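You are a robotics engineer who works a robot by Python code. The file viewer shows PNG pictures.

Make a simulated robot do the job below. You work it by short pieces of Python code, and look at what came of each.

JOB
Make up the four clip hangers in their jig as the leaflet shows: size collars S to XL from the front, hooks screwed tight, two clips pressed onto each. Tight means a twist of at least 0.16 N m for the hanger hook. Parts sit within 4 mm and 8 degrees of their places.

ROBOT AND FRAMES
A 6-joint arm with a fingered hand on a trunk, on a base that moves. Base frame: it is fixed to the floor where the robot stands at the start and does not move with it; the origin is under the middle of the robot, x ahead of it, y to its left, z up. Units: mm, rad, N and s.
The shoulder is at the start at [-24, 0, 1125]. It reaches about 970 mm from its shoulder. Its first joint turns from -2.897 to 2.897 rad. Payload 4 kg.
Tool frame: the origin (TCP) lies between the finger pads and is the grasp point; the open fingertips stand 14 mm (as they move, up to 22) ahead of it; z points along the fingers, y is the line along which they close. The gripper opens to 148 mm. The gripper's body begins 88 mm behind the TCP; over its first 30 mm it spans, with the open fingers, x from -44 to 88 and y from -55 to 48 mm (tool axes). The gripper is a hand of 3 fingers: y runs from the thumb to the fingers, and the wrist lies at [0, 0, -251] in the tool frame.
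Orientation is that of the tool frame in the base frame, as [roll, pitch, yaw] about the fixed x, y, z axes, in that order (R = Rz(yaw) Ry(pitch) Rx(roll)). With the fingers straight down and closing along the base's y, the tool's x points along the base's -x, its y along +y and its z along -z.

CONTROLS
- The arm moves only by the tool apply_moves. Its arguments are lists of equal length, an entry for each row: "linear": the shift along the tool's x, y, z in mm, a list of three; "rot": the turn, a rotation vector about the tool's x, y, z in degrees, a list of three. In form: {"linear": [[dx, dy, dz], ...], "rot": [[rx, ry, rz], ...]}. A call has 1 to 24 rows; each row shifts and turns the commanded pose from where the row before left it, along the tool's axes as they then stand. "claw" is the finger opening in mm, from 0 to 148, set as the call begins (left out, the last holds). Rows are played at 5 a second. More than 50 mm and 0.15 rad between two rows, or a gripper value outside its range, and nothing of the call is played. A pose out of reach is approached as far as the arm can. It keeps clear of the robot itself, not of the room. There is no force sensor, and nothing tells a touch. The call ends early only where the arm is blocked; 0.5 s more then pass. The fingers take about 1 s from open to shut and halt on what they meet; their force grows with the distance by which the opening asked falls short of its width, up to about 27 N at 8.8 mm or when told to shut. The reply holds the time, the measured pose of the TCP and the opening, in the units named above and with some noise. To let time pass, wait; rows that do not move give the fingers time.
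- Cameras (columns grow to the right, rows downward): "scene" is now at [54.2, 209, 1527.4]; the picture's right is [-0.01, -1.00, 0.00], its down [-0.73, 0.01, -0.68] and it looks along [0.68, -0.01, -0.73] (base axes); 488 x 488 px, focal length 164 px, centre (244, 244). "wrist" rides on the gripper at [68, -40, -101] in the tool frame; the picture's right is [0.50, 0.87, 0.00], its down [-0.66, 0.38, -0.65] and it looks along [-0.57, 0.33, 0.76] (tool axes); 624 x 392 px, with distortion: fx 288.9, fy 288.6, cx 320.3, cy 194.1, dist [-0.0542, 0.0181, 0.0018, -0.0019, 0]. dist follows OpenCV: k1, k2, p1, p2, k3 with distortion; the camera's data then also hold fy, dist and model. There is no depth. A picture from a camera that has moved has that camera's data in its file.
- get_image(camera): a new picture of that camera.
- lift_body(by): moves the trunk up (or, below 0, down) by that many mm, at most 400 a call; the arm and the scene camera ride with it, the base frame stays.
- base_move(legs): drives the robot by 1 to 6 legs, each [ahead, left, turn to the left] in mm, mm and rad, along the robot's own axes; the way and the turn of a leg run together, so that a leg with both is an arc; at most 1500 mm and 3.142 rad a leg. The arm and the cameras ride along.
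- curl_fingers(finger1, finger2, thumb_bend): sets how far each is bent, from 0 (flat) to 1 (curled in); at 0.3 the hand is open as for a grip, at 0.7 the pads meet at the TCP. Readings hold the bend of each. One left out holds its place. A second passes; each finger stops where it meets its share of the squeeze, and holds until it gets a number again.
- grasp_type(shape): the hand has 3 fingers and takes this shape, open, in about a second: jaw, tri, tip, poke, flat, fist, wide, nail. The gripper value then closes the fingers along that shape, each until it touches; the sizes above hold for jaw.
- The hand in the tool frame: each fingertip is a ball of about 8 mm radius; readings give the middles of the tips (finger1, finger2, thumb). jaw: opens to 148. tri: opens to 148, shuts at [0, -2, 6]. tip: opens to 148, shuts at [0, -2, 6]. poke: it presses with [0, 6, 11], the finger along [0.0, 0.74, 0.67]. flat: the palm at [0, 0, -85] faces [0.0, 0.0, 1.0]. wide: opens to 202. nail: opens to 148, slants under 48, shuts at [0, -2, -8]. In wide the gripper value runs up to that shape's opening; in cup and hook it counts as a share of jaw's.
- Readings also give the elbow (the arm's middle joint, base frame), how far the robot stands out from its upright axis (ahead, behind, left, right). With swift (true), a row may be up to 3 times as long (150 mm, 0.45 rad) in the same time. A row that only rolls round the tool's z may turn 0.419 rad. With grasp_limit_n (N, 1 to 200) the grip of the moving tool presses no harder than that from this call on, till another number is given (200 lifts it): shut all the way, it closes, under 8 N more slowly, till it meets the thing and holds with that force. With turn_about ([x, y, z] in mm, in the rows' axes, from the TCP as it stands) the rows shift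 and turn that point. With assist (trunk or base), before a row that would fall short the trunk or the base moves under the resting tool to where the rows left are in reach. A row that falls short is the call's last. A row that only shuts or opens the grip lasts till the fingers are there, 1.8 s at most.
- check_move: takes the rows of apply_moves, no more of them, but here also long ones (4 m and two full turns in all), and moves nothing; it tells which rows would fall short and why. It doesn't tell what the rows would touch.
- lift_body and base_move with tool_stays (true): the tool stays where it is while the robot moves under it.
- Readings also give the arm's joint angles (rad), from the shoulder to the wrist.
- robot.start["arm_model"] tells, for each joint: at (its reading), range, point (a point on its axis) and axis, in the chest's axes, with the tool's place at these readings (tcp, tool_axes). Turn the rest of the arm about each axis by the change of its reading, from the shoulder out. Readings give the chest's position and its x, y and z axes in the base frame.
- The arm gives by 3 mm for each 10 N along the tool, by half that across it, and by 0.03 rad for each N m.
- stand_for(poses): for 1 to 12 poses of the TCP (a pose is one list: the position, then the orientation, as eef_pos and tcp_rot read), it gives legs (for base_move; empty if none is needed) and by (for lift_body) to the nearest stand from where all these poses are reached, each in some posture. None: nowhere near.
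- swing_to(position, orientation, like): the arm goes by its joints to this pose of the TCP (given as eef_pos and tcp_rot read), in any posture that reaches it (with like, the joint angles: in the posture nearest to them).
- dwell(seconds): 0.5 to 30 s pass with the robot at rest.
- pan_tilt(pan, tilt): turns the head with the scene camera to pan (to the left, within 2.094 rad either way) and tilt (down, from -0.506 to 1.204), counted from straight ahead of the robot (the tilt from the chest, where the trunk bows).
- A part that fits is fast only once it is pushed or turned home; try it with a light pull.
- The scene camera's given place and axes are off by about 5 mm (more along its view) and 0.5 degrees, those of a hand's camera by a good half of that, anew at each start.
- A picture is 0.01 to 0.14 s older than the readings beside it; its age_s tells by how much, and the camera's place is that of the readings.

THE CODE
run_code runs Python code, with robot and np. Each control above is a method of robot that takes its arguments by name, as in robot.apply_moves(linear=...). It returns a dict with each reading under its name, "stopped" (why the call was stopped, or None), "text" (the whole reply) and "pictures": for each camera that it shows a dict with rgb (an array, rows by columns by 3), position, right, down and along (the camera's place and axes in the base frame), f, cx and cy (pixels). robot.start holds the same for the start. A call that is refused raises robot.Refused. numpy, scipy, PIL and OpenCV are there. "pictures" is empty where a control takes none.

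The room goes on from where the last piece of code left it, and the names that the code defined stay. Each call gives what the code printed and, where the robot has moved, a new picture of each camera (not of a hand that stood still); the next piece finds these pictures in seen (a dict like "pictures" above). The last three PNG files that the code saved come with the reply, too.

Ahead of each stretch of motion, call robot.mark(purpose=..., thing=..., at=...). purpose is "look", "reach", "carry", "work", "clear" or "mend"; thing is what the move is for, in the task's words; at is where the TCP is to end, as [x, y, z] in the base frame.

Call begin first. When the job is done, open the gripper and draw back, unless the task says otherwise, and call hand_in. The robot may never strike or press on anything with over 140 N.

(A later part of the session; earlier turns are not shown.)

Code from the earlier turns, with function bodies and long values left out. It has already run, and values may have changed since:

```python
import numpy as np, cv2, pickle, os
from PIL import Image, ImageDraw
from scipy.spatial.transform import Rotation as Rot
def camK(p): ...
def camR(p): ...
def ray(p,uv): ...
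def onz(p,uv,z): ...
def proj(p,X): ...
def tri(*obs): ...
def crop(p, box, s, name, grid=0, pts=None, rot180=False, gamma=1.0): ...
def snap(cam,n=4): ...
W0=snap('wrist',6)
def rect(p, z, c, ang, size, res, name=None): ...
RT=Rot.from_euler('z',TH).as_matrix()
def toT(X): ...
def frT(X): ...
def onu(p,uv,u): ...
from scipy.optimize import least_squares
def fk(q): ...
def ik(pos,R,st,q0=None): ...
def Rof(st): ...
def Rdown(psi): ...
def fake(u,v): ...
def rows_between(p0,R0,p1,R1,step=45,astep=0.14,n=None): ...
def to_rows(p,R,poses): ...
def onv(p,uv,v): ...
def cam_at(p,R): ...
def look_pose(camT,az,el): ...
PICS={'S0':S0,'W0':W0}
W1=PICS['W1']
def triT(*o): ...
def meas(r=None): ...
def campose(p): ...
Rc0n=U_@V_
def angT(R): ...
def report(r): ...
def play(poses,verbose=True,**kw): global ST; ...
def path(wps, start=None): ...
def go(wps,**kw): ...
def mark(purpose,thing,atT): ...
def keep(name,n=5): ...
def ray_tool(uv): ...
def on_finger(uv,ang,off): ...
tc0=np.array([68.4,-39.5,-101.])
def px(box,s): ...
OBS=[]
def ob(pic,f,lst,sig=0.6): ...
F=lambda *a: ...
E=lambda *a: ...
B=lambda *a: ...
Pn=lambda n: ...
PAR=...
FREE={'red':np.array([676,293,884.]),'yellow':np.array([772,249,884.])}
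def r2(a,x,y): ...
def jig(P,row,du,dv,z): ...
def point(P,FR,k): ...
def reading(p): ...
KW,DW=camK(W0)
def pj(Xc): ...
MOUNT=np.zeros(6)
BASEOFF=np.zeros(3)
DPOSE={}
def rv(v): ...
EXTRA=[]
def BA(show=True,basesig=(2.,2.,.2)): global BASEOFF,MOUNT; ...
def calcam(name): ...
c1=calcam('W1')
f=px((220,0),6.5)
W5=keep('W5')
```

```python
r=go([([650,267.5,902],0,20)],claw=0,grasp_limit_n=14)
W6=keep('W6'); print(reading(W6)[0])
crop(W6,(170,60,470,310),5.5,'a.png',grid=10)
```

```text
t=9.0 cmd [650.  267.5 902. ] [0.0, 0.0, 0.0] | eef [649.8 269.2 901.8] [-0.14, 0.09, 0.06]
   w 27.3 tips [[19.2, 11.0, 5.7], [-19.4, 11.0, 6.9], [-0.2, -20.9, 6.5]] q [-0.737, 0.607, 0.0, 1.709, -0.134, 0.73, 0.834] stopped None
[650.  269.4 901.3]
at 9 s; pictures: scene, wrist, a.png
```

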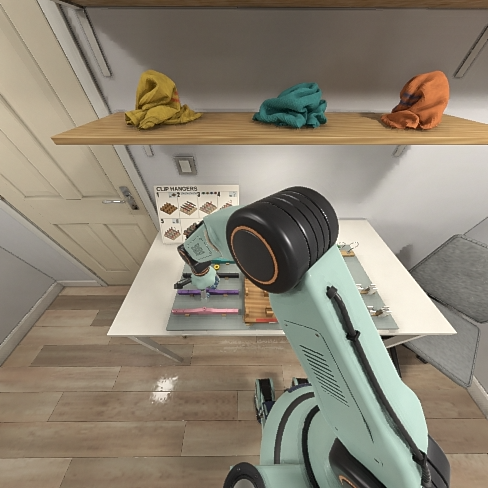

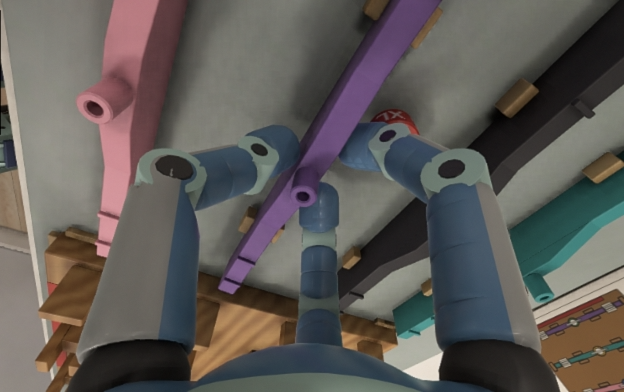

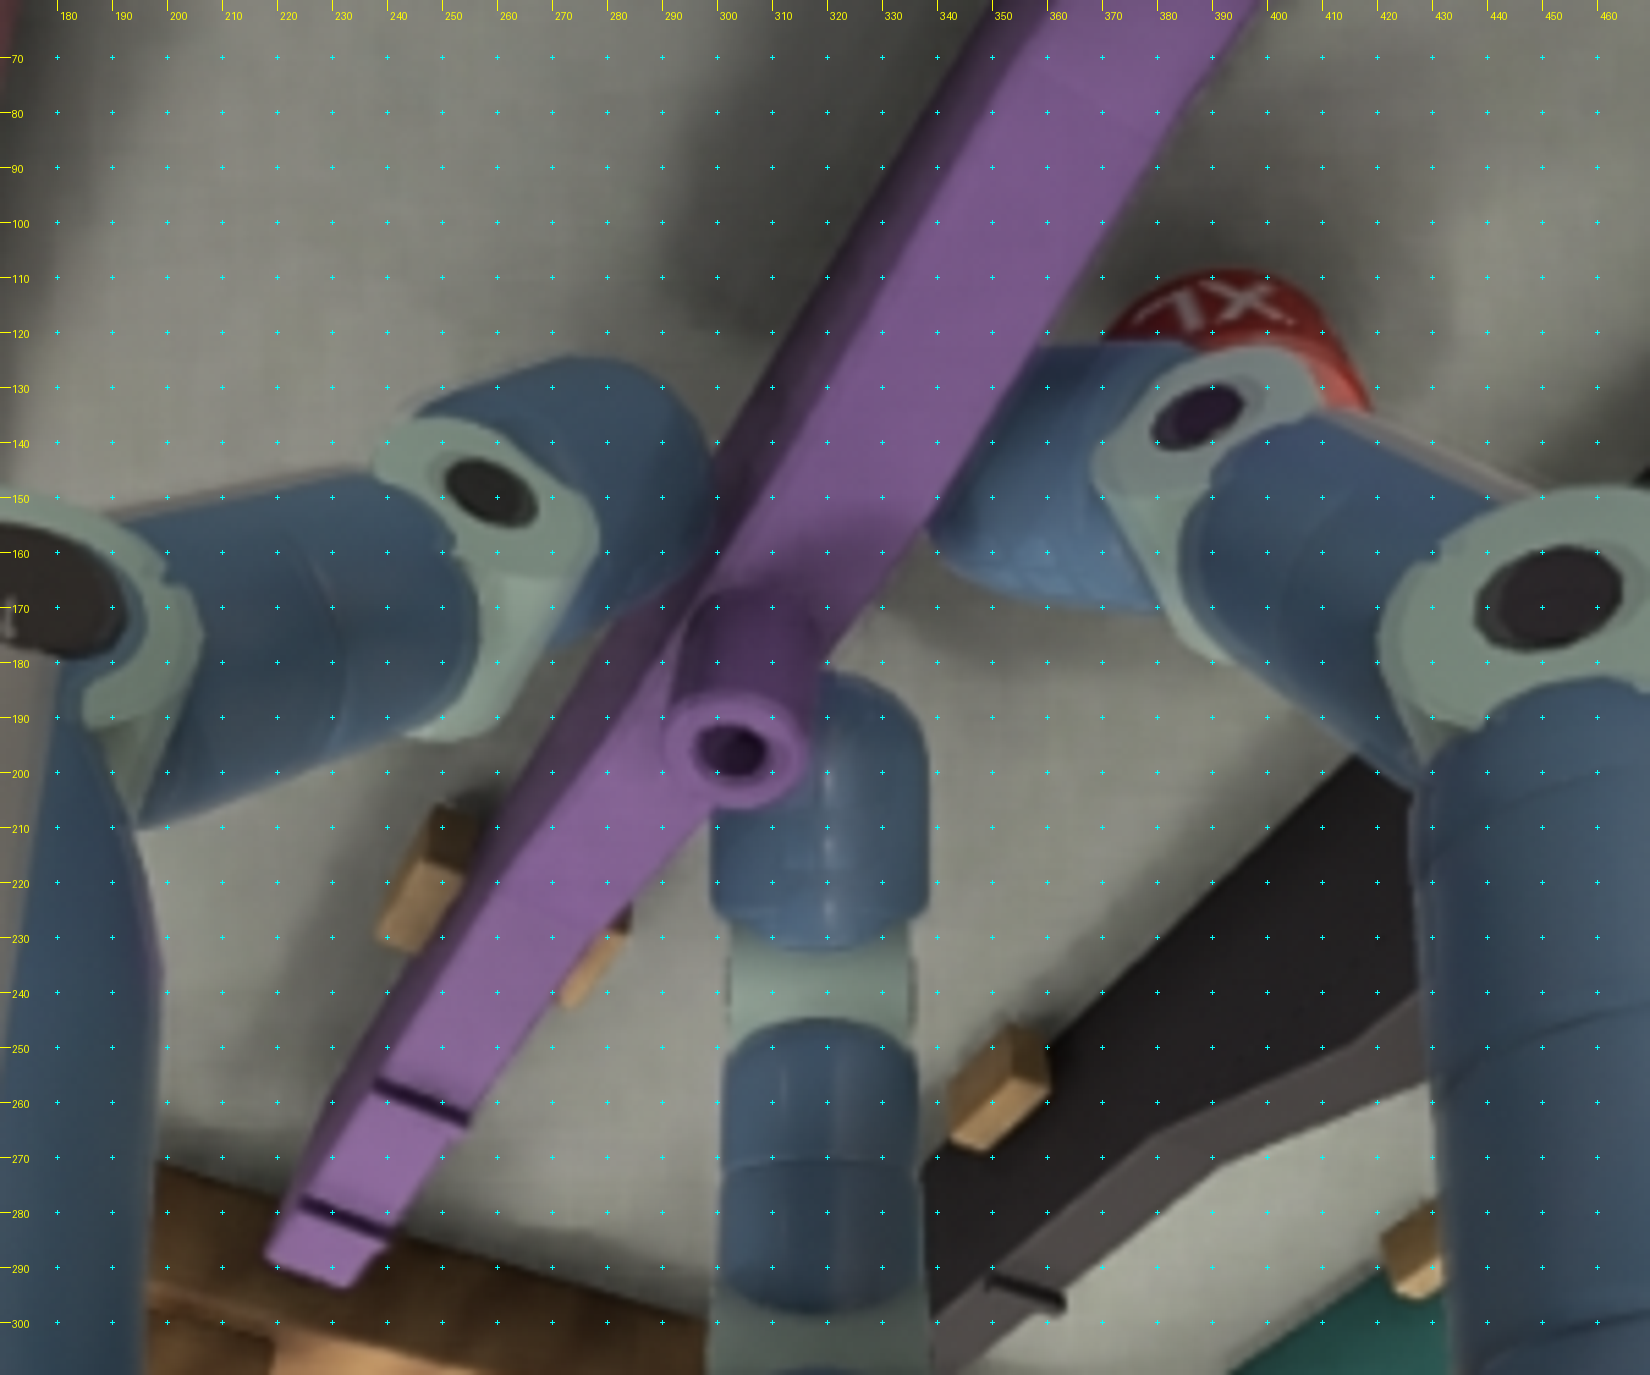

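```python
r=robot.dwell(seconds=0.5); ST=r; report(r)
W6=keep('W6'); print(reading(W6)[0])
from scipy.ndimage import map_coordinates, gaussian_filter
def seg(a,b,n=None,sp=3.,trim=1.):
    a=np.array(a,float);b=np.array(b,float);L=np.linalg.norm(b-a);t=(b-a)/L
    n=n or max(2,int(L/sp)); s=np.linspace(trim,L-trim,n)
    return np.c_[a+s[:,None]*t,np.tile(t,(n,1))]
def circ(c,r,n=24,a0=0,a1=360):
    a=np.radians(np.linspace(a0,a1,n,endpoint=(a1-a0)<360))
    return np.c_[c[0]+r*np.cos(a),c[1]+r*np.sin(a),np.full(n,float(c[2])),-np.sin(a),np.cos(a),np.zeros(n)]
def cproj(c,X): return pj((np.atleast_2d(X)-c['position'])@np.array([c['right'],c['down'],c['along']]).T)
def edge_search(c,M,rng,gam=.6,pol=None):
    if 'G' not in c: c['G']=gaussian_filter(255*(np.asarray(c['rgb'],float)/255)**gam,(.5,.5,0))
    uv=cproj(c,M[:,:3]); t=cproj(c,M[:,:3]+.1*M[:,3:6])-uv; t/=np.linalg.norm(t,axis=1)[:,None]+1e-12; nrm=np.c_[-t[:,1],t[:,0]]
    s=np.arange(-rng-.5,rng+.51,.25); prof=0
    for k in (-1,0,1):
        P=uv[:,None]+s[None,:,None]*nrm[:,None]+k*.8*t[:,None]
        prof=prof+np.stack([map_coordinates(c['G'][...,ch],[P[...,1],P[...,0]],order=3,mode='nearest',prefilter=False) for ch in range(3)],-1)/3
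    d=(prof[:,4:]-prof[:,:-4]); g=np.linalg.norm(d,axis=-1); ss=s[2:-2]
    gw=g*np.exp(-.5*(ss/(rng*1.2))**2)
    i=gw.argmax(1); k=np.arange(len(i)); i=np.clip(i,1,len(ss)-2)
    for _ in range(4):
        i=np.clip(i+(g[k,i+1]>g[k,i]).astype(int)-(g[k,i-1]>g[k,i]).astype(int),1,len(ss)-2)
    den=g[k,i-1]-2*g[k,i]+g[k,i+1]; off=np.where(den<-1e-6,.5*(g[k,i-1]-g[k,i+1])/np.minimum(den,-1e-6),0).clip(-1,1)
    e=ss[i]+.25*off
    ok=(i>1)&(i<len(ss)-2)&(g[k,i]>2.0)&(uv[:,0]>4)&(uv[:,0]<620)&(uv[:,1]>3)&(uv[:,1]<389)
    return uv+e[:,None]*nrm,nrm,ok,g[k,i]
def xf(M,p,R): return np.c_[M[:,:3]@R.T+p,M[:,3:6]@R.T]
def in_poly(uv,polys):
    m=np.zeros(len(uv),bool)
    for P in polys or []:
        P=np.array(P,np.float32); m|=np.array([cv2.pointPolygonTest(P,(float(a),float(b)),False)>=0 for a,b in uv])
    return m
def efit(c,model,x0,sig,rngs=(5,3,2,1.5),excl=None,prior=None):
    x=np.array(x0,float); sig=np.array(sig,float); pr=x.copy() if prior is None else np.array(prior,float)
    for rng in rngs:
        M=model(x); q,nrm,ok,g=edge_search(c,M,rng); ok&=~in_poly(q,excl)
        f=lambda x:np.r_[(((cproj(c,model(x)[:,:3])-q)*nrm).sum(1)/.4)[ok],(x-pr)/sig]
        s=least_squares(f,x,loss='cauchy',f_scale=max(1.,rng/1.5)); x=s.x
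    e=f(x)[:ok.sum()]*.4
    sd=np.sqrt(np.diag(np.linalg.pinv(s.jac.T@s.jac)))
    return x,dict(sd=np.round(sd,2).tolist(),n=int(ok.sum()),med=round(float(np.median(np.abs(e))),2),q=q[ok],uv=cproj(c,model(x)[:,:3]))
def overlay(c,box,s,name,red=None,green=None,gamma=.8,grid=0):
    crop(c,box,s,name,gamma=gamma,grid=grid); im=Image.open(name); d=ImageDraw.Draw(im)
    for P,col in ((red,(255,0,0)),(green,(0,255,0))):
        if P is not None:
            for u,v in P:
                x=(u+.5-box[0])*s;y=(v+.5-box[1])*s; d.ellipse([x-1.5,y-1.5,x+1.5,y+1.5],fill=col)
    im.save(name)
def body_model(bt=5.8,h1=24,h2=32.5,h3=47,rb=5.6,rh=2.7,front=True):
    L=[]
    prof=[(-125,h1),(-45,h1),(-15,h2),(15,h2),(45,h1),(125,h1)]
    for sgn in (-1,1):
        for (a,za),(b,zb) in zip(prof[:-1],prof[1:]):
            if a==-15: continue
            L.append(seg([sgn*bt,a,za],[sgn*bt,b,zb],sp=4))
    if front: L+= [seg([-bt,-125,0],[-bt,-25,0],sp=4),seg([-bt,25,0],[-bt,125,0],sp=4)]
    L+=[seg([-bt,-125,h1],[bt,-125,h1],n=8),circ([0,0,h3],rb),circ([0,0,h3],rh,16)]
    return np.vstack(L)
BM=body_model()
def pose6(x): return x[:3],rv(x[3:6])
c5=calcam('W5')
x5,i5=efit(c5,lambda x:xf(body_model(*x[6:]),*pose6(x)),[PAR['purple_u'],PAR['purple_v'],PAR['z0'],0,0,0,5.8,24,32.5,47,5.6,2.7],[3,3,3,.3,.3,1,.5,.3,1,.5,.5,.5])
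print(np.round(x5,2).tolist(),i5['sd'],i5['med'])
c6=calcam('W6')
x6,i6=efit(c6,lambda x:xf(body_model(*x5[6:]),*pose6(x)),x5[:6]+[0,0,0,0,-4,0],[3,3,3,2,6,2],rngs=(7,4,2,1.5))
print(np.round(x6,2).tolist(),i6['sd'],i6['med'])
overlay(c5,(200,0,470,310),4,'a.png',i5['uv'],i5['q'])
overlay(c6,(200,0,470,310),4,'b.png',i6['uv'],i6['q'])
```

```text
t=9.7 cmd [650.  267.5 902. ] [0.0, 0.0, 0.0] | eef [650.3 269.4 902.1] [-0.14, 0.15, 0.06]
   w 13.8 tips [[9.0, 6.6, 6.9], [-14.0, 7.7, 6.2], [-0.7, -18.7, 6.6]] q [-0.737, 0.607, 0.0, 1.709, -0.134, 0.73, 0.834] stopped None
[650.4 269.6 901.6]
[646.74, 268.37, 872.09, 0.16, 0.3, -0.26, 5.78, 24.88, 32.81, 46.99, 4.97, 2.4] [0.26, 0.87, 0.92, 0.22, 0.24, 0.07, 0.07, 0.36, 0.44, 0.46, 0.1, 0.08] 0.15
[650.2, 265.93, 871.2, 0.02, -14.09, -0.35] [0.15, 0.57, 0.57, 0.16, 0.13, 0.03] 0.18
at 10 s; pictures: scene, wrist, a.png, b.png
```

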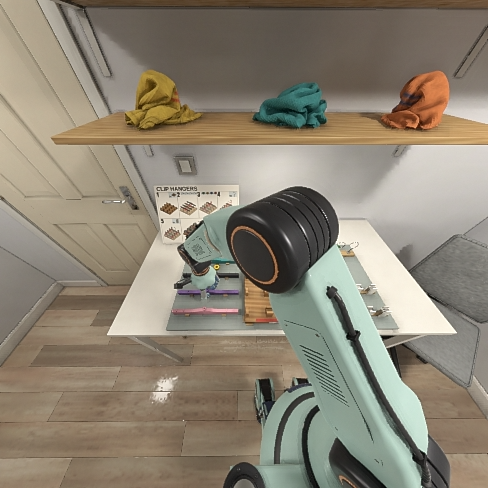

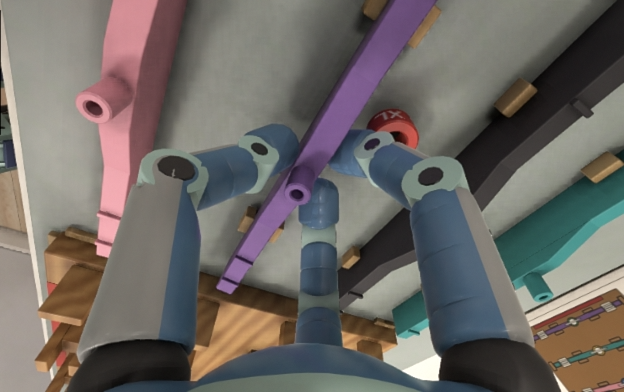

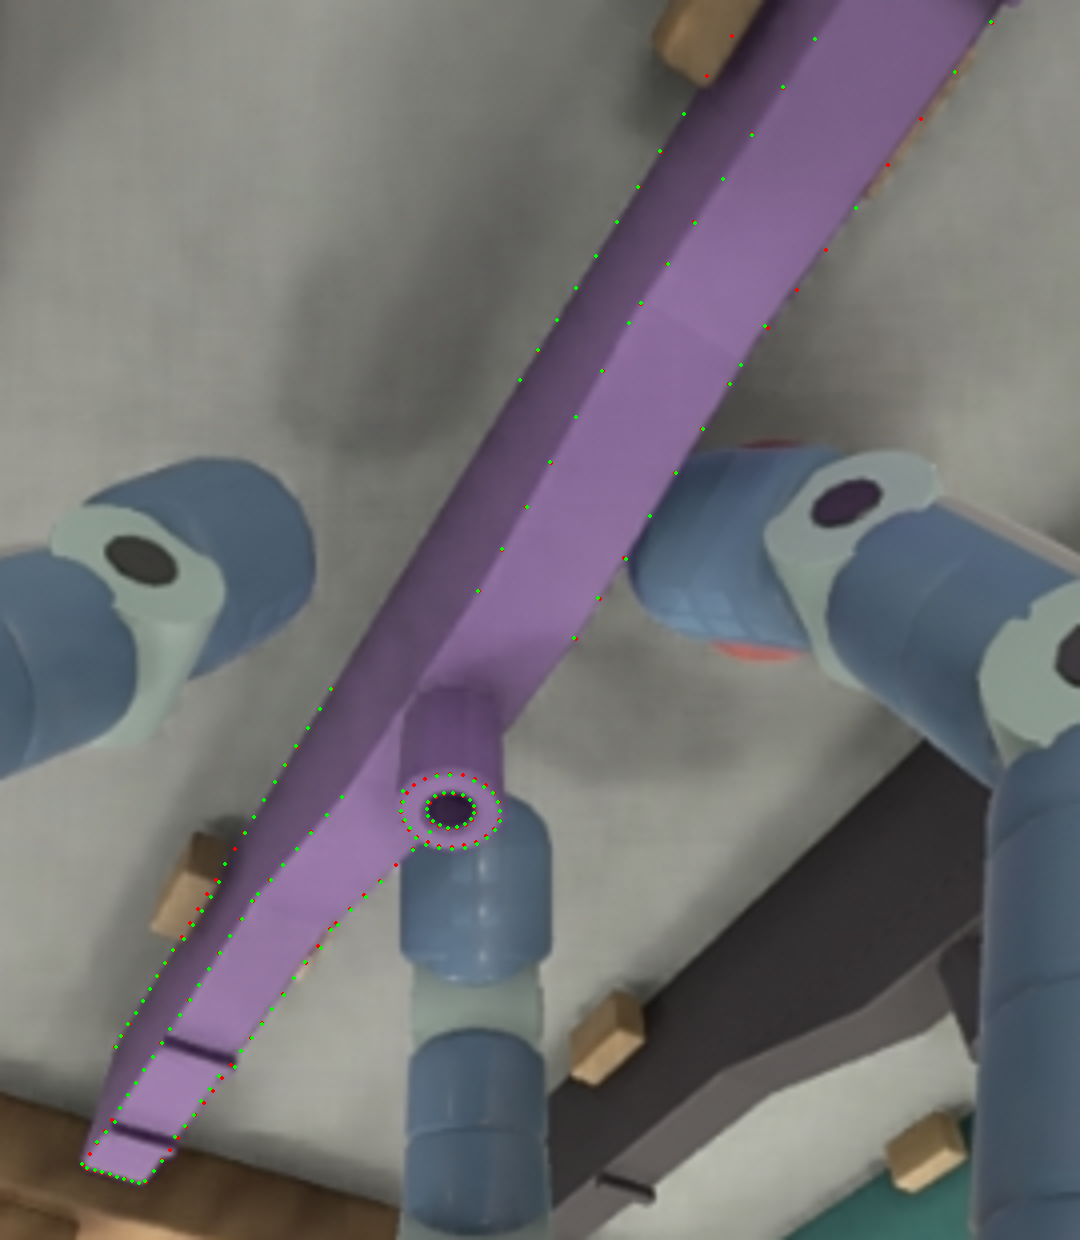

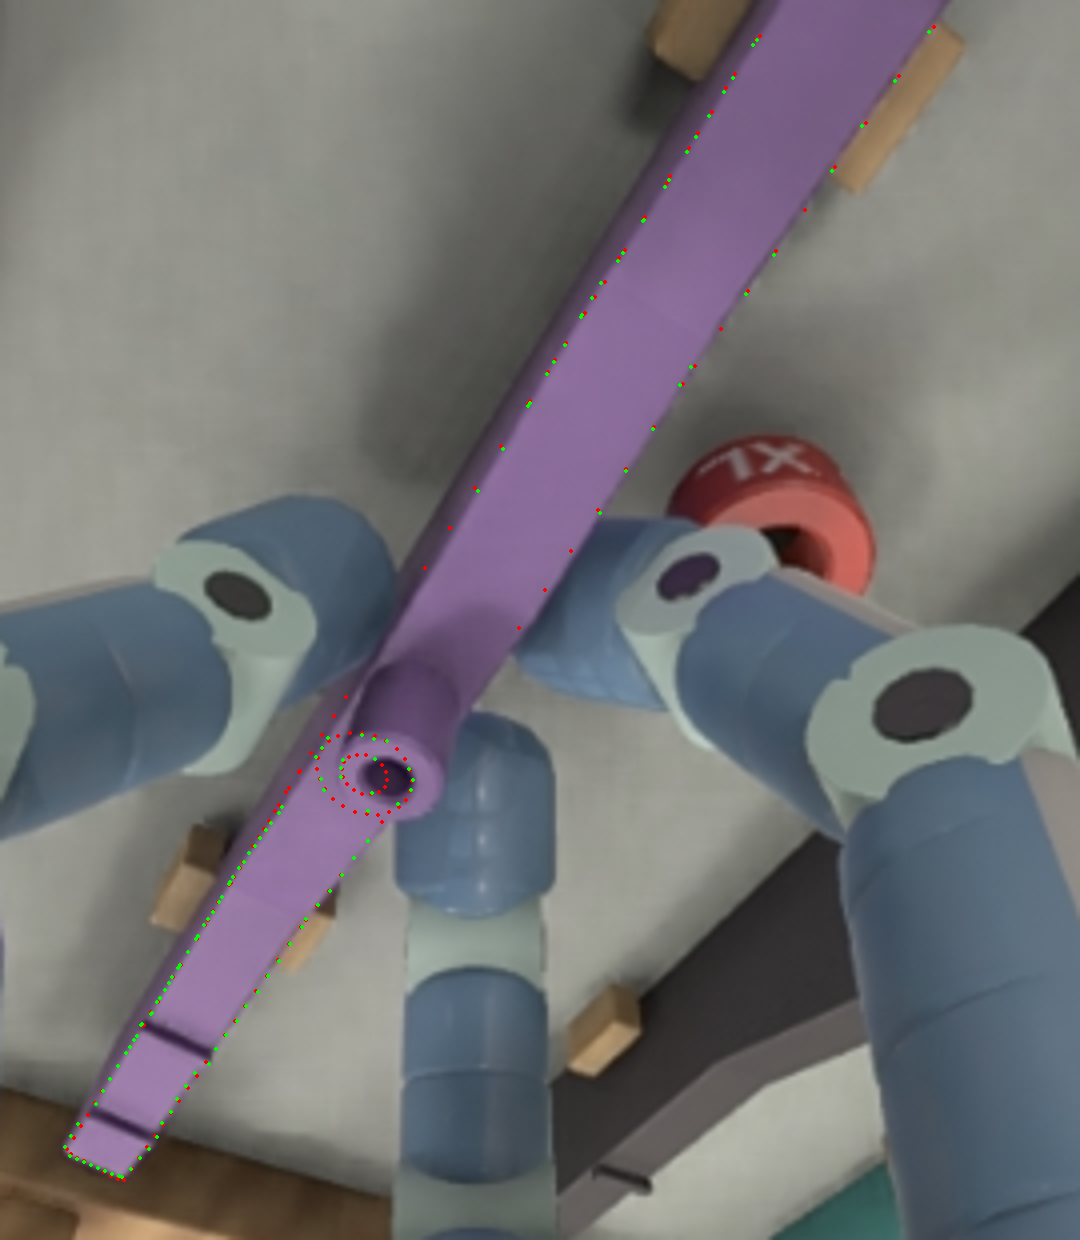

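```python
BMP=(5.8,24.3,32.6,47,5.0,2.4)
BM=body_model(*BMP); BMn=body_model(*BMP,front=False)
def fit_body(c,x0,sig=(3,3,3,2,6,2),tries=(0,),front=True,rngs=(4,2.5,1.5,1.2)):
    best=None; M=BM if front else BMn
    for t in tries:
        x=np.array(x0,float); x[4]+=t; x[0]-=np.radians(t)*25
        x,i=efit(c,lambda x:xf(M,*pose6(x)),x,sig,rngs=rngs)
        q,nrm,ok,g=edge_search(c,xf(M,*pose6(x)),1.2); e=np.abs(((cproj(c,xf(M,*pose6(x))[:,:3])-q)*nrm).sum(1)); sc=(ok&(e<.5)).sum()
        if best is None or sc>best[0]: best=(sc,x,i)
    best[2]['score']=(int(best[0]),len(M)); return best[1],best[2]
x6,i6=fit_body(c6,[646.5,268.4,872.8,0,-7,-.3],tries=(-2,0,2))
print(np.round(x6,2).tolist(),i6['sd'],i6['med'],i6['score'])
overlay(c6,(200,0,470,310),4,'b.png',i6['uv'],i6['q'])
p,R=pose6(x6); print('in tool',c6['tR'].T@(p+R@[0,0,23]-c6['tp']))
```

```text
[646.96, 268.03, 872.09, -0.08, -7.53, -0.35] [0.13, 0.51, 0.51, 0.13, 0.14, 0.04] 0.22 (119, 206)
in tool [-1.6 -6.5  6.7]
at 10 s; pictures: b.png
```

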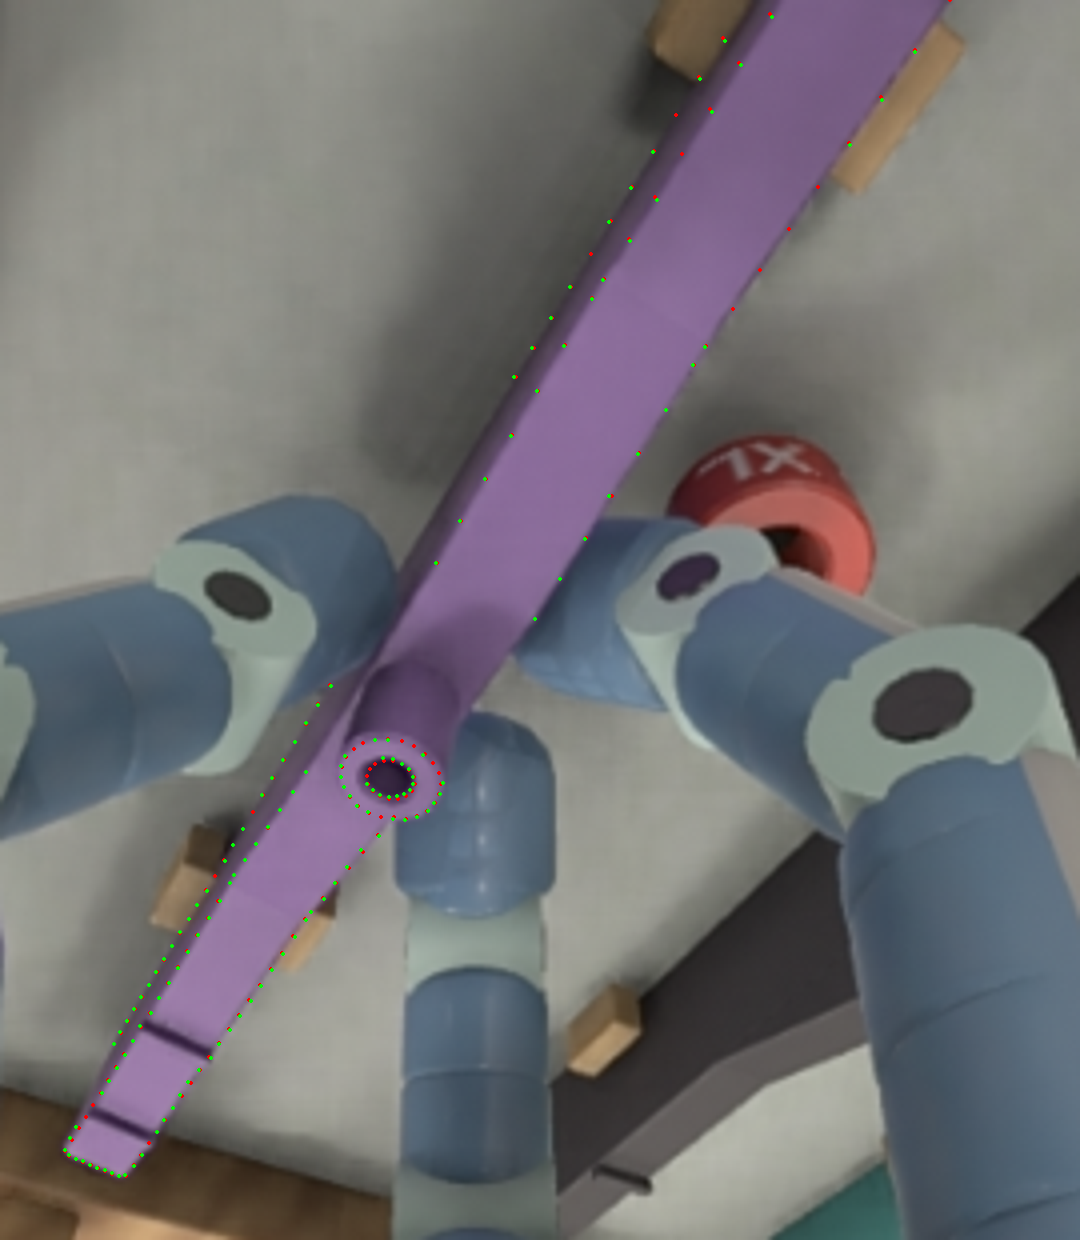

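```python
mark('carry','purple hanger body',[561,-20,944])
r=go([([653,267.5,902.5],0,20),([653,267.5,914],0,20),([653,267.5,950],0,40),([645,250,982],0,45),([570,5,985],0,42),([561,-20,974],0,30)])
W7=keep('W7'); c7=calcam('W7'); print(c7['tp'])
crop(W7,(0,0,624,392),2.6,'a.png',grid=20)
```

```text
t=12.6 cmd [561. -20. 974.] [0.0, 0.0, 0.0] | eef [557.4 -19.2 974.4] [-0.03, 0.09, 0.17]
   w 13.0 tips [[3.8, 5.7, 4.4], [-7.9, 4.5, 3.4], [0.1, -17.0, 6.3]] q [-0.218, 0.003, 0.0, 2.423, -0.045, 0.583, 0.255] stopped None
[557.4 -18.8 973.8]
at 13 s; pictures: scene, wrist, a.png
```

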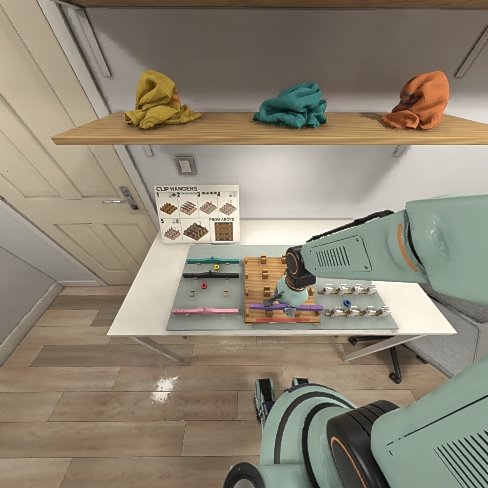

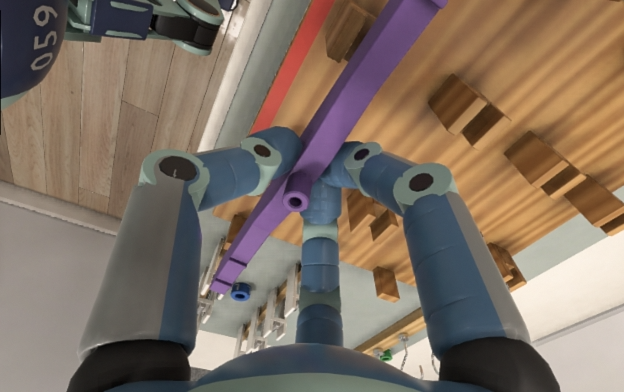

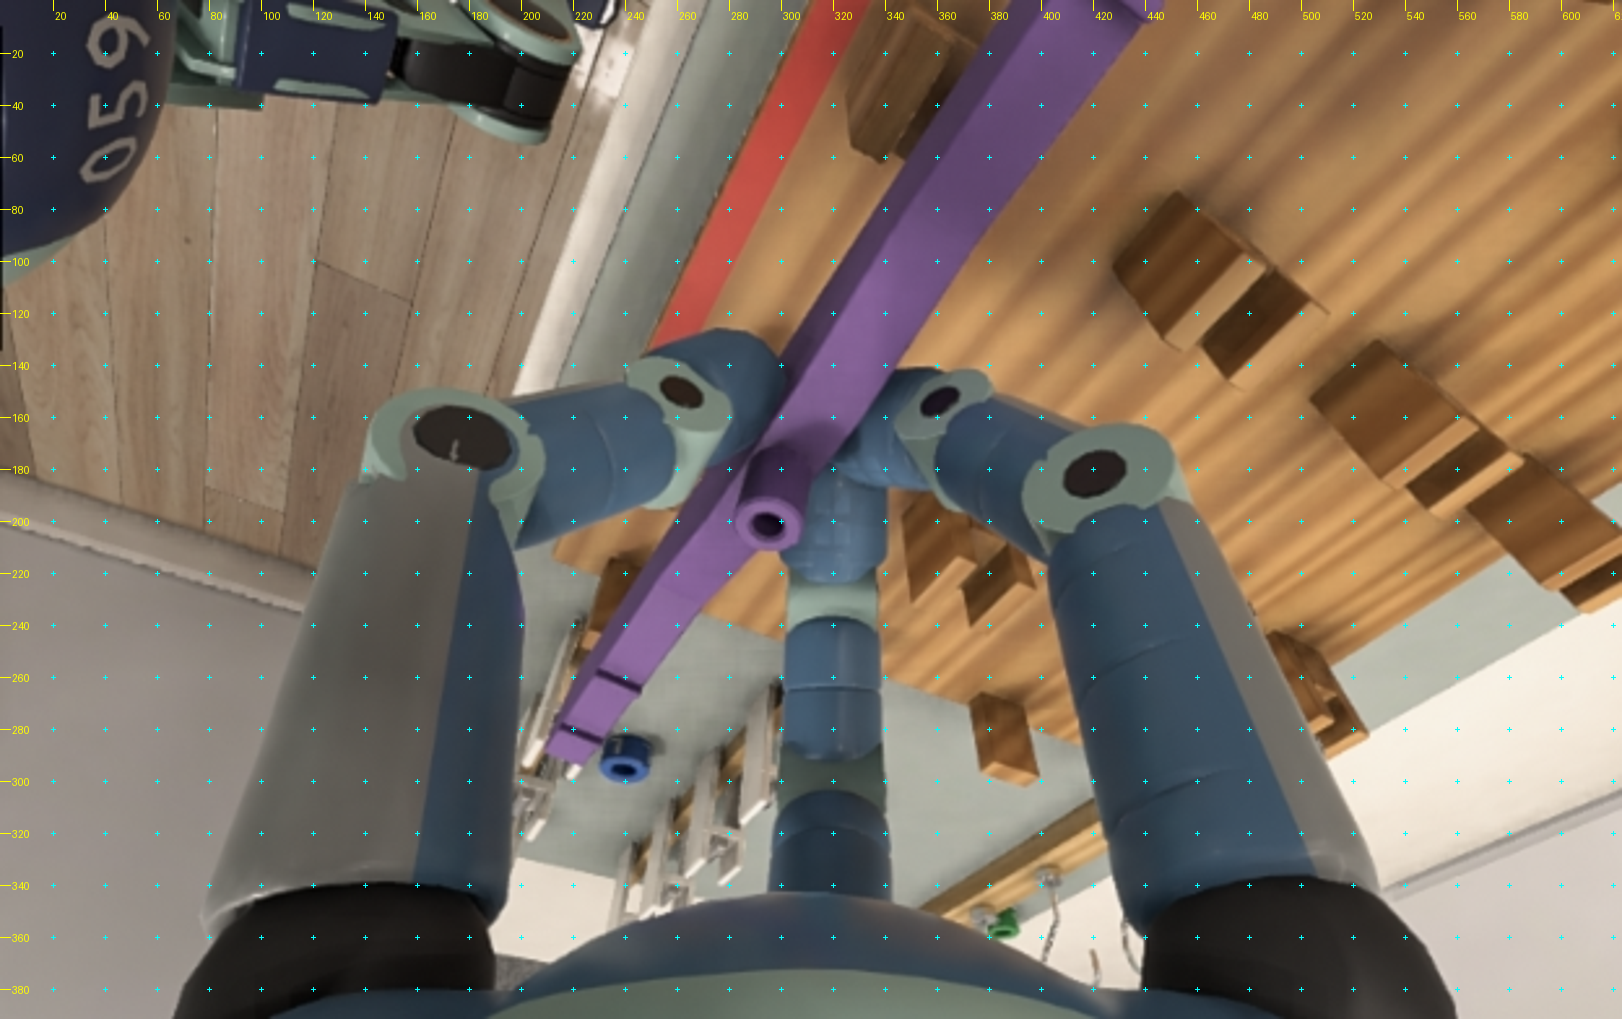

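```python
def jig_boxes(P):
    Bx=[]
    for i in range(4):
        u=(i-1.5)*P['pitch']
        for s in (-1,1):
            v=s*P['fv']
            Bx.append(([u-P['fo'],v-P['fl'],P['zb']],[u-P['fi'],v+P['fl'],P['zt']],'p'))
            Bx.append(([u+P['fi'],v-P['fl'],P['zb']],[u+P['fo'],v+P['fl'],P['zt']],'p'))
            Bx.append(([u-P['fi'],v-P['fl'],P['zb']],[u+P['fi'],v+P['fl'],P['zs']],'s'))
            a,b=sorted([s*P['ev'],s*(P['ev']+P['et'])])
            Bx.append(([u-P['ew'],a,P['zb']],[u+P['ew'],b,P['ze']],'e'))
    return [(np.array(a),np.array(b),k) for a,b,k in Bx]
def blocked(o,X,boxes,eps=.15):
    d=X-o; m=np.zeros(len(X),bool)
    for a,b,*_ in boxes:
        with np.errstate(divide='ignore',invalid='ignore'):
            t0=(a+eps-o)/d; t1=(b-eps-o)/d
        tn=np.minimum(t0,t1).max(1); tf=np.maximum(t0,t1).min(1); m|=(tn<tf)&(tn<1)&(tf>0)
    return m
def box_edges(a,b,sp=2.5,trim=2):
    L=[]
    for ax in range(3):
        o=[k for k in range(3) if k!=ax]
        for i in (0,1):
            for j in (0,1):
                p=a.copy();q=a.copy();q[ax]=b[ax]
                p[o[0]]=q[o[0]]=(a,b)[i][o[0]]; p[o[1]]=q[o[1]]=(a,b)[j][o[1]]
                L.append(seg(p,q,sp=sp,trim=min(trim,(b[ax]-a[ax])/3)))
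    return np.vstack(L)
def woodmask(c):
    a=gaussian_filter(np.asarray(c['rgb'],float),(.7,.7,0))+1
    return (a[...,0]>1.18*a[...,1])&(a[...,1]>1.2*a[...,2])&(a[...,0]<1.9*a[...,1])
def jig_pose(P): return np.array([P['ju'],P['jv'],0]),rv([0,0,P['ja']])
def jig_model(c,P=PAR):
    Bx=jig_boxes(P); p,R=jig_pose(P); M=[]
    for a,b,k in Bx:
        Eg=box_edges(a,b)
        if k=='s': Eg=Eg[(Eg[:,2]>b[2]-.01)]
        M.append(Eg)
    M=np.vstack(M); M=M[~blocked(R.T@(c['position']-p),M[:,:3],Bx)]
    M=xf(M,p,R); Xc=(M[:,:3]-c['position'])@c['along']; M=M[(Xc>.55*np.linalg.norm(M[:,:3]-c['position'],axis=1))]
    uv=cproj(c,M[:,:3]); ok=(uv[:,0]>6)&(uv[:,0]<617)&(uv[:,1]>5)&(uv[:,1]<386); M=M[ok]; uv=uv[ok]
    w=cv2.erode(woodmask(c).astype(np.uint8),np.ones((5,5),np.uint8))>0
    return M[w[uv[:,1].round().astype(int),uv[:,0].round().astype(int)]]
def loc_jig(name,rngs=(4,2.5,1.5,1.2),show=True,sig=(1.,1.,1.,.15,.15,.15)):
    # pose of the picture from the jig (world fixed); updates DPOSE
    DPOSE.pop(name,None); c=calcam(name); M=jig_model(c); t=c['tp']
    def mod(x):
        Q=rv(x[3:]).T; return xf(np.c_[M[:,:3]-t-x[:3],M[:,3:]],t,Q)
    x,i=efit(c,mod,np.zeros(6),sig,rngs=rngs); DPOSE[name]=x
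    if show: print(name,'dpose',np.round(x,2).tolist(),i['sd'],i['n'],i['med'])
    c=calcam(name); c['jfit']=i; return c
c7=loc_jig('W7')
def in_hand(c,x):
    p,R=pose6(x); return c['tR'].T@(p-c['tp']),c['tR'].T@R
def from_hand(c,h):
    return np.r_[c['tp']+c['tR']@h[0],np.degrees(Rot.from_matrix(c['tR']@h[1]).as_rotvec())]
h=in_hand(c6,x6)
x7,i7=fit_body(c7,from_hand(c7,h),tries=(-2,0,2,4,6),rngs=(8,5,2.5,1.5,1.2))
print(np.round(x7,2).tolist(),i7['sd'],i7['med'],i7['score'], 'row0',jig(PAR,0,0,0,PAR['zs']),PAR['ja'])
overlay(c7,(190,0,624,330),3.8,'a.png',np.vstack([i7['uv'],c7['jfit']['uv']]),np.vstack([i7['q'],c7['jfit']['q']]))
```

```text
W7 dpose [0.97, 0.75, -1.15, -0.05, -0.08, -0.06] [0.06, 0.06, 0.13, 0.04, 0.04, 0.02] 458 0.21
[553.71, -21.06, 942.57, 3.19, -4.67, -1.33] [0.13, 0.62, 0.63, 0.14, 0.18, 0.06] 0.19 (97, 206) row0 [555.1 -19.8 914.9] -0.25462781019479663
at 13 s; pictures: a.png
```

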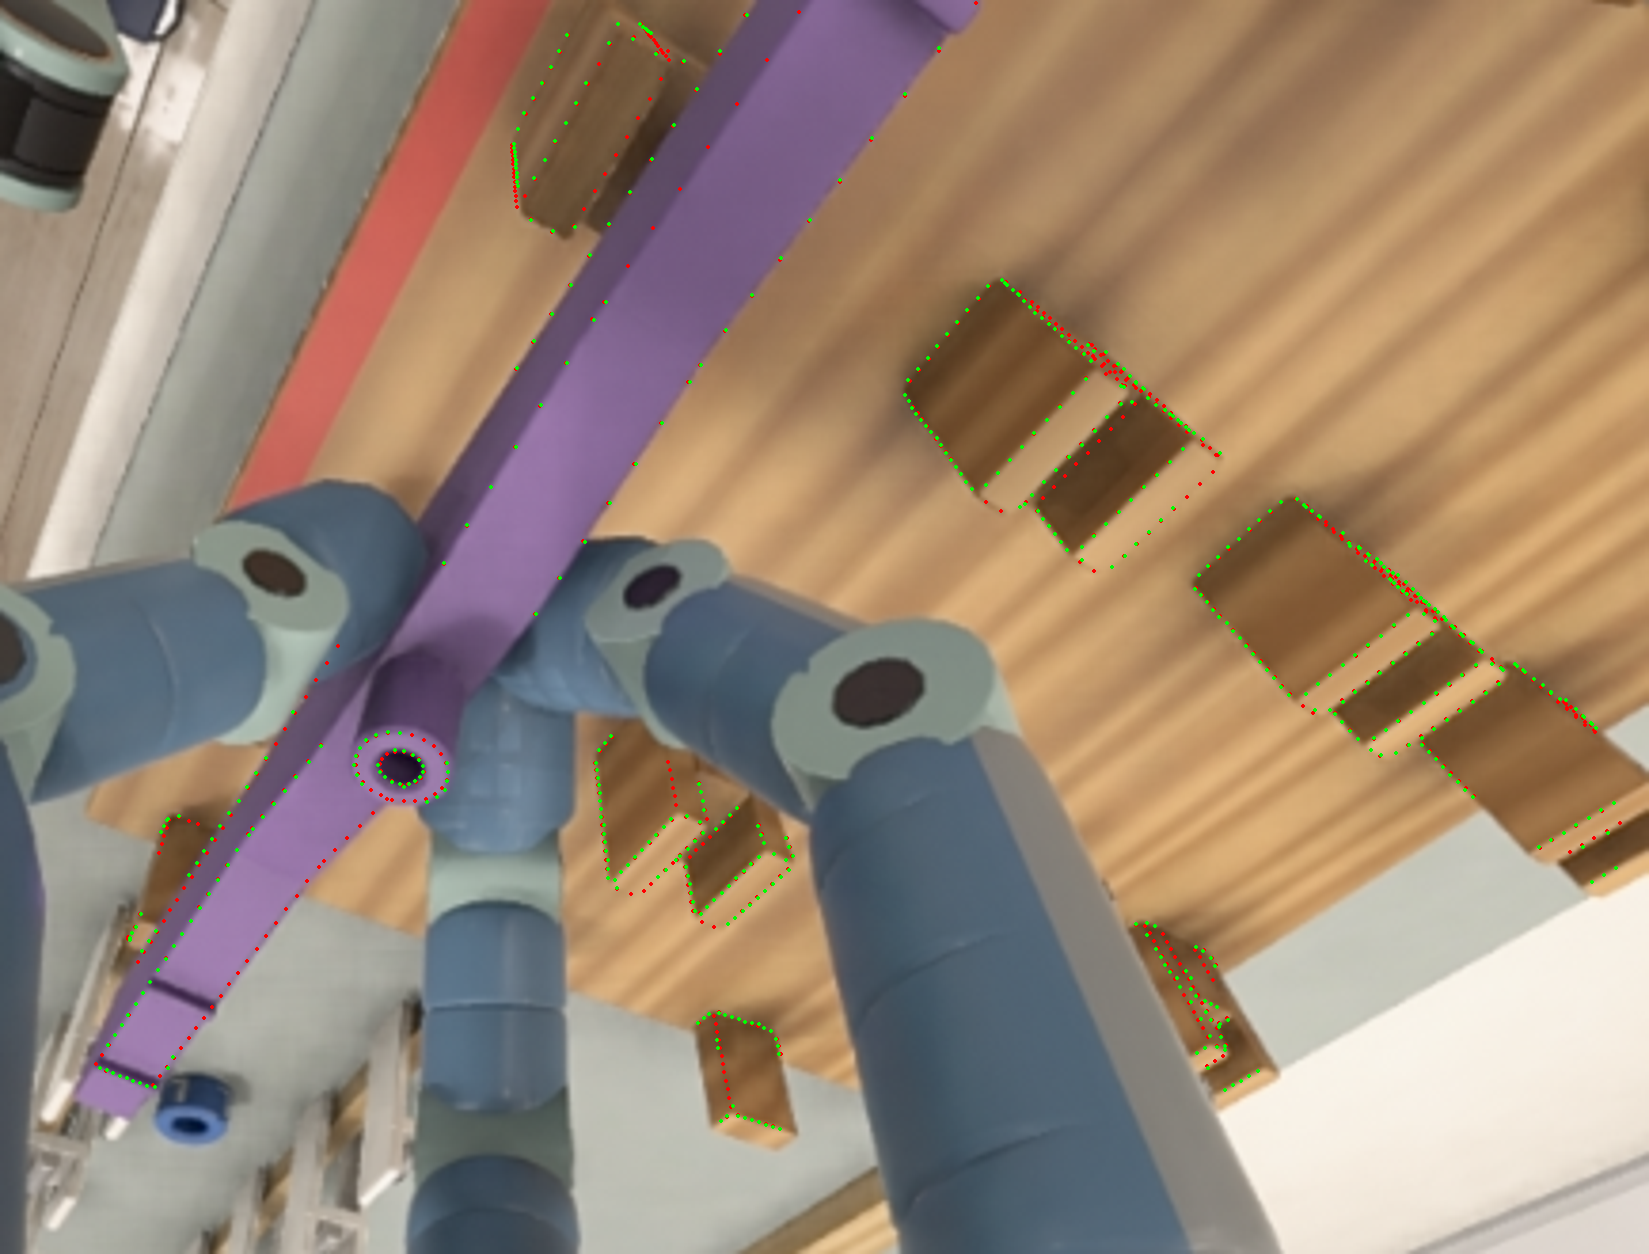

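```python
def fit_body(c,x0,sig=(3,3,3,2,6,2),tries=(0,),ptry=(0,),front=True,rngs=(4,2.5,1.5,1.2)):
    best=None; M=BM if front else BMn
    for t in tries:
      for pt in ptry:
        x=np.array(x0,float); x[4]+=t; x[0]-=np.radians(t)*25; x[3]+=pt
        x,i=efit(c,lambda x:xf(M,*pose6(x)),x,sig,rngs=rngs)
        q,nrm,ok,g=edge_search(c,xf(M,*pose6(x)),1.2); e=np.abs(((cproj(c,xf(M,*pose6(x))[:,:3])-q)*nrm).sum(1)); sc=(ok&(e<.5)).sum()
        if best is None or sc>best[0]: best=(sc,x,i)
    best[2]['score']=(int(best[0]),len(M)); return best[1],best[2]
def pnp_body(c,x0,pts):
    f=lambda x:np.r_[np.ravel([(cproj(c,pose6(x)[0]+pose6(x)[1]@np.array(X))[0]-uv)/.5 for X,uv in pts]),(x-x0)/[2,2,2,3,3,3]]
    return least_squares(f,x0).x
f=px((190,0),3.8)
x7=pnp_body(c7,np.array([553.7,-21,942.6,0,-4.7,-1.3]),[([-5.8,-125,24.3],f(77,1101)),([5.8,-125,24.3],f(128,1120)),([0,0,47],f(401,767))])
x7,i7=fit_body(c7,x7,rngs=(3,2,1.5,1.2))
print(np.round(x7,2).tolist(),i7['sd'],i7['med'],i7['score'])
overlay(c7,(190,0,460,310),5,'a.png',i7['uv'],i7['q'])
f=px((200,0),4)
for xy in [(166,1039),(236,1057),(165,1045),(234,1063),(115,1123),(177,1138),(114,1129),(175,1144)]:
    print(onz(c5,f(*xy),x5[2]+24.6)-x5[:3])
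crop(c5,(210,245,275,300),16,'b.png',grid=5)
```

```text
[553.11, -21.6, 944.81, 0.42, -4.73, -2.0] [0.11, 0.46, 0.44, 0.11, 0.13, 0.04] 0.16 (126, 206)
[ -5.7 -81.7  24.6]
[  5.4 -80.8  24.6]
[ -5.3 -83.3  24.6]
[  5.7 -82.4  24.6]
[  -5.4 -108.4   24.6]
[   5.2 -107.6   24.6]
[  -5.  -110.3   24.6]
[   5.6 -109.6   24.6]
at 13 s; pictures: a.png, b.png
```

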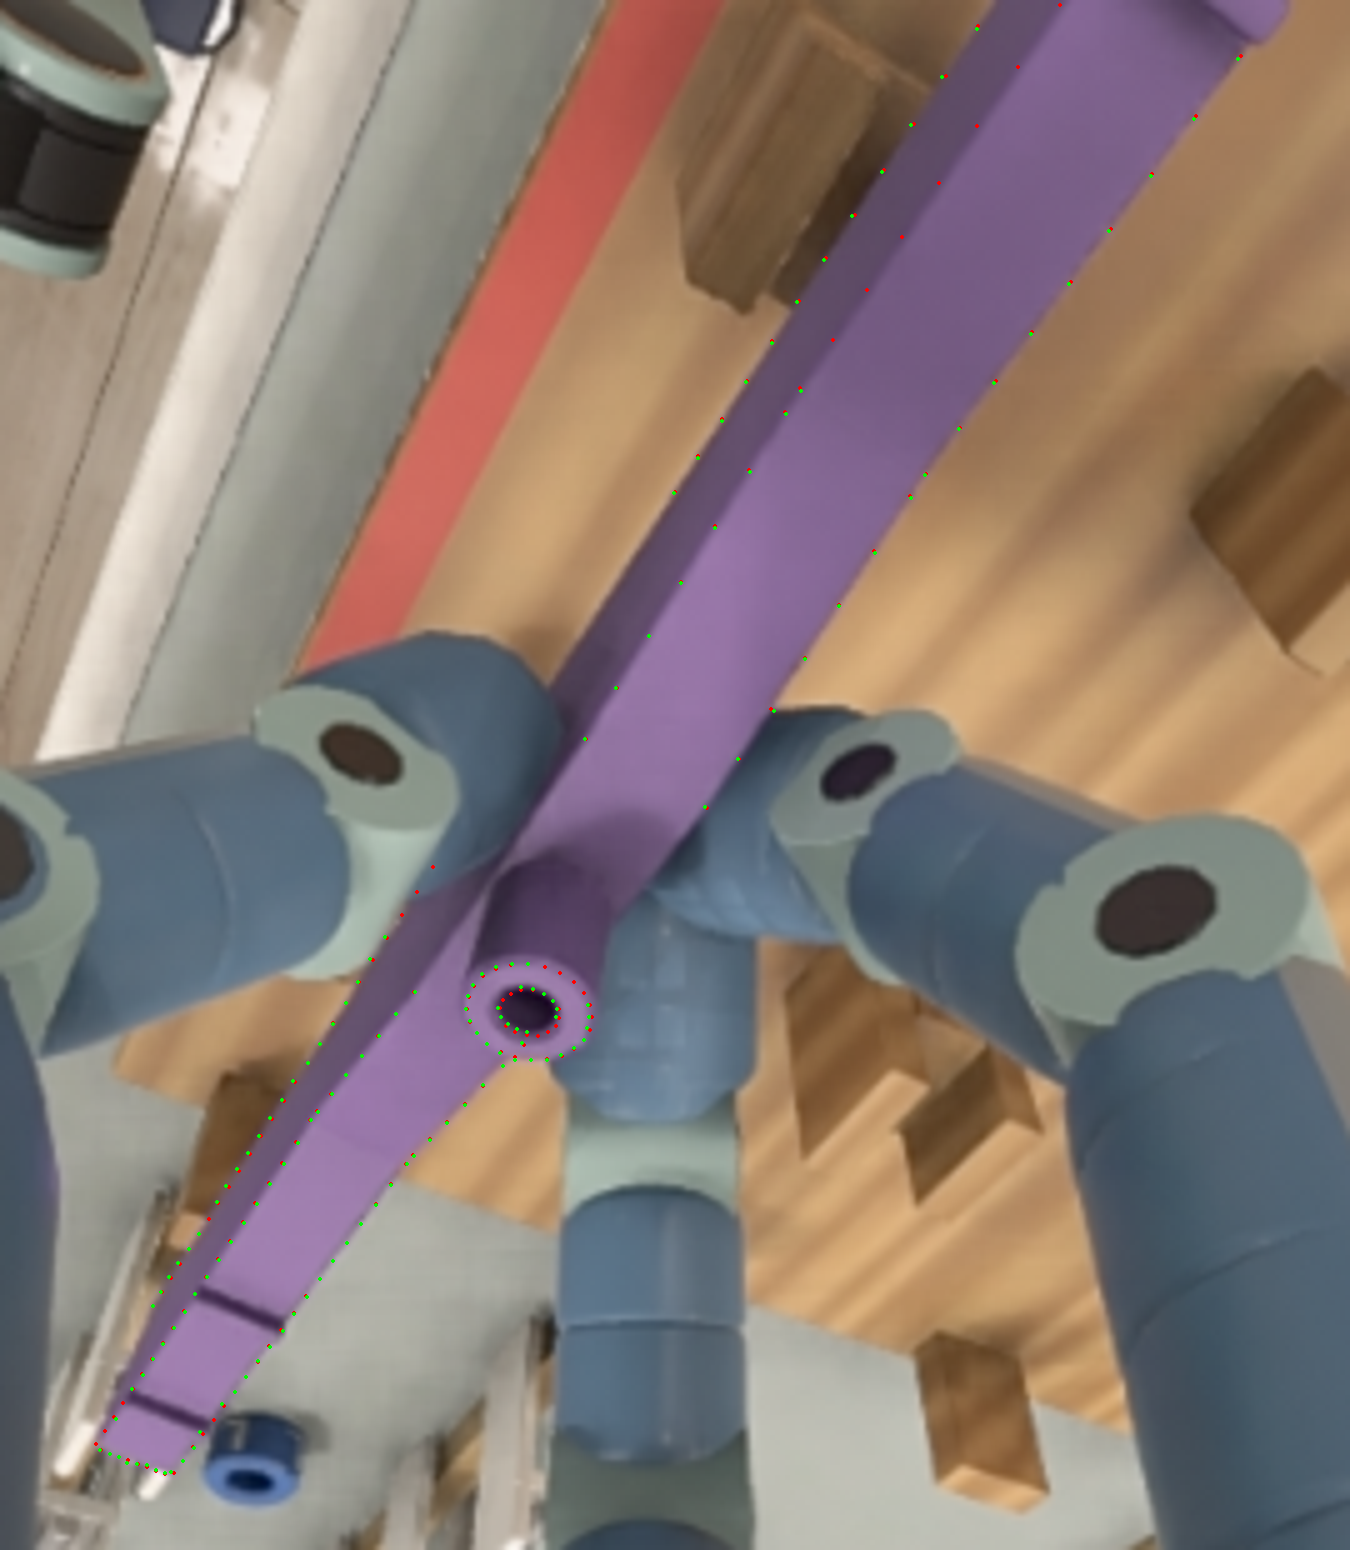

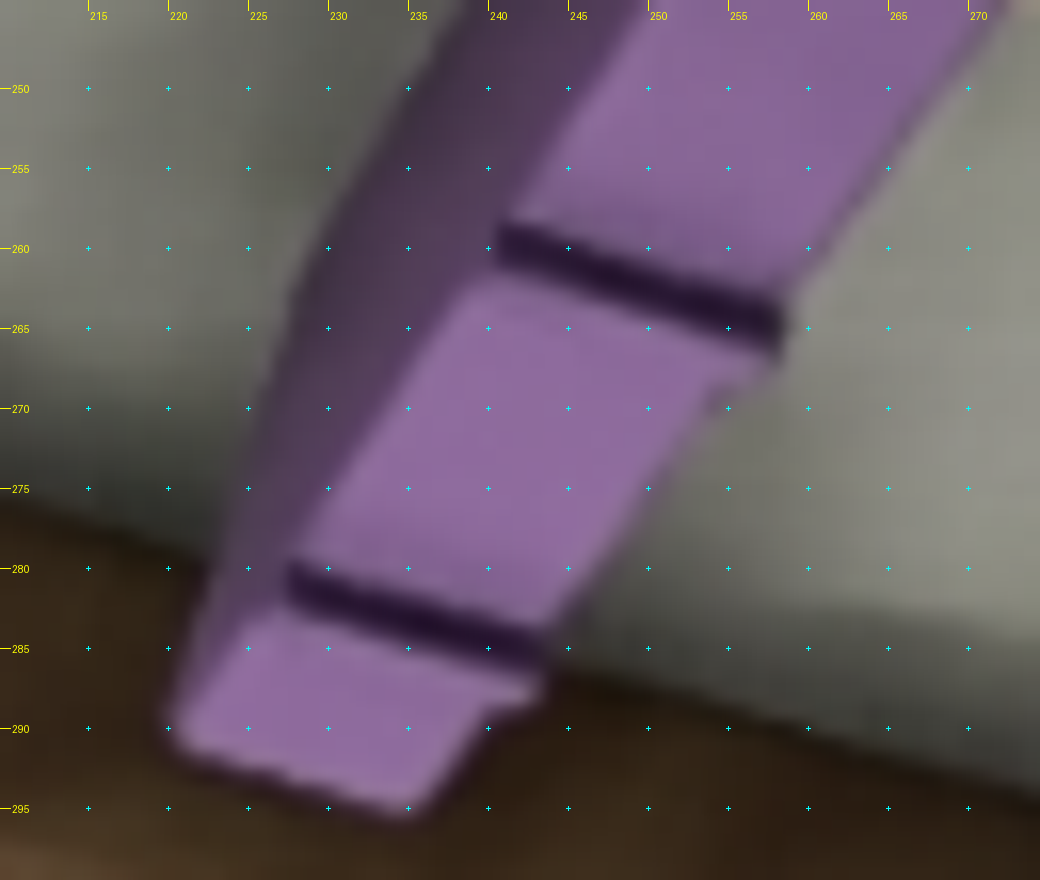

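```python
def rel_move(c,Q,about,shift):
    # commanded pose after turning the tool by Q (T frame) about the T point 'about' and shifting it
    tp=c['tp']; new=about+Q@(tp-about)+shift
    p0,R0=c['cmd']; return toT(p0)+(new-tp), RT@Q@RT.T@R0
def body_to(c,x,row,z):
    p,R=pose6(x); Q=rv([0,0,PAR['ja']])@R.T
    return rel_move(c,Q,p,jig(PAR,row,0,0,z)-p)
pT,R=body_to(c7,x7,0,934.5); print(pT,angT(R))
r=go([(pT,R,10,2)])
def check_body(name,cprev,xprev,row,**kw):
    keep(name); c=loc_jig(name)
    x,i=fit_body(c,from_hand(c,in_hand(cprev,xprev)),**kw)
    print('body',np.round(x,2).tolist(),i['sd'],i['med'],i['score'],'off',np.round(x[:3]-jig(PAR,row,0,0,PAR['zs']),2).tolist(),'hand',np.round(in_hand(c,x)[0],1))
    overlay(c,(190,0,520,320),4.5,'a.png',np.vstack([i['uv'],c['jfit']['uv']]),np.vstack([i['q'],c['jfit']['q']]))
    return c,x
c8,x8=check_body('W8',c7,x7,0,tries=(-1.5,0,1.5))
```

```text
[565.2 -17.9 963.1] [1.73, -4.72, -0.48]
t=13.5 cmd [565.2 -17.9 963.1] [1.73, -4.72, -0.48] | eef [562.2 -16.7 963.9] [1.19, -4.71, -0.62]
   w 13.1 tips [[4.0, 5.1, 5.0], [-7.9, 4.5, 3.4], [0.1, -17.0, 6.3]] q [-0.218, 0.086, 0.0, 2.351, -0.038, 0.66, 0.225] stopped None
W8 dpose [1.04, 1.03, -1.22, -0.23, -0.11, -0.01] [0.05, 0.06, 0.11, 0.04, 0.04, 0.02] 459 0.21
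body [555.9, -20.03, 935.89, -1.09, 0.08, -0.4] [0.08, 0.47, 0.43, 0.13, 0.13, 0.04] 0.17 (123, 206) off [0.76, -0.19, 21.03] hand [-3.5 -5.5 27.3]
at 14 s; pictures: scene, wrist, a.png
```

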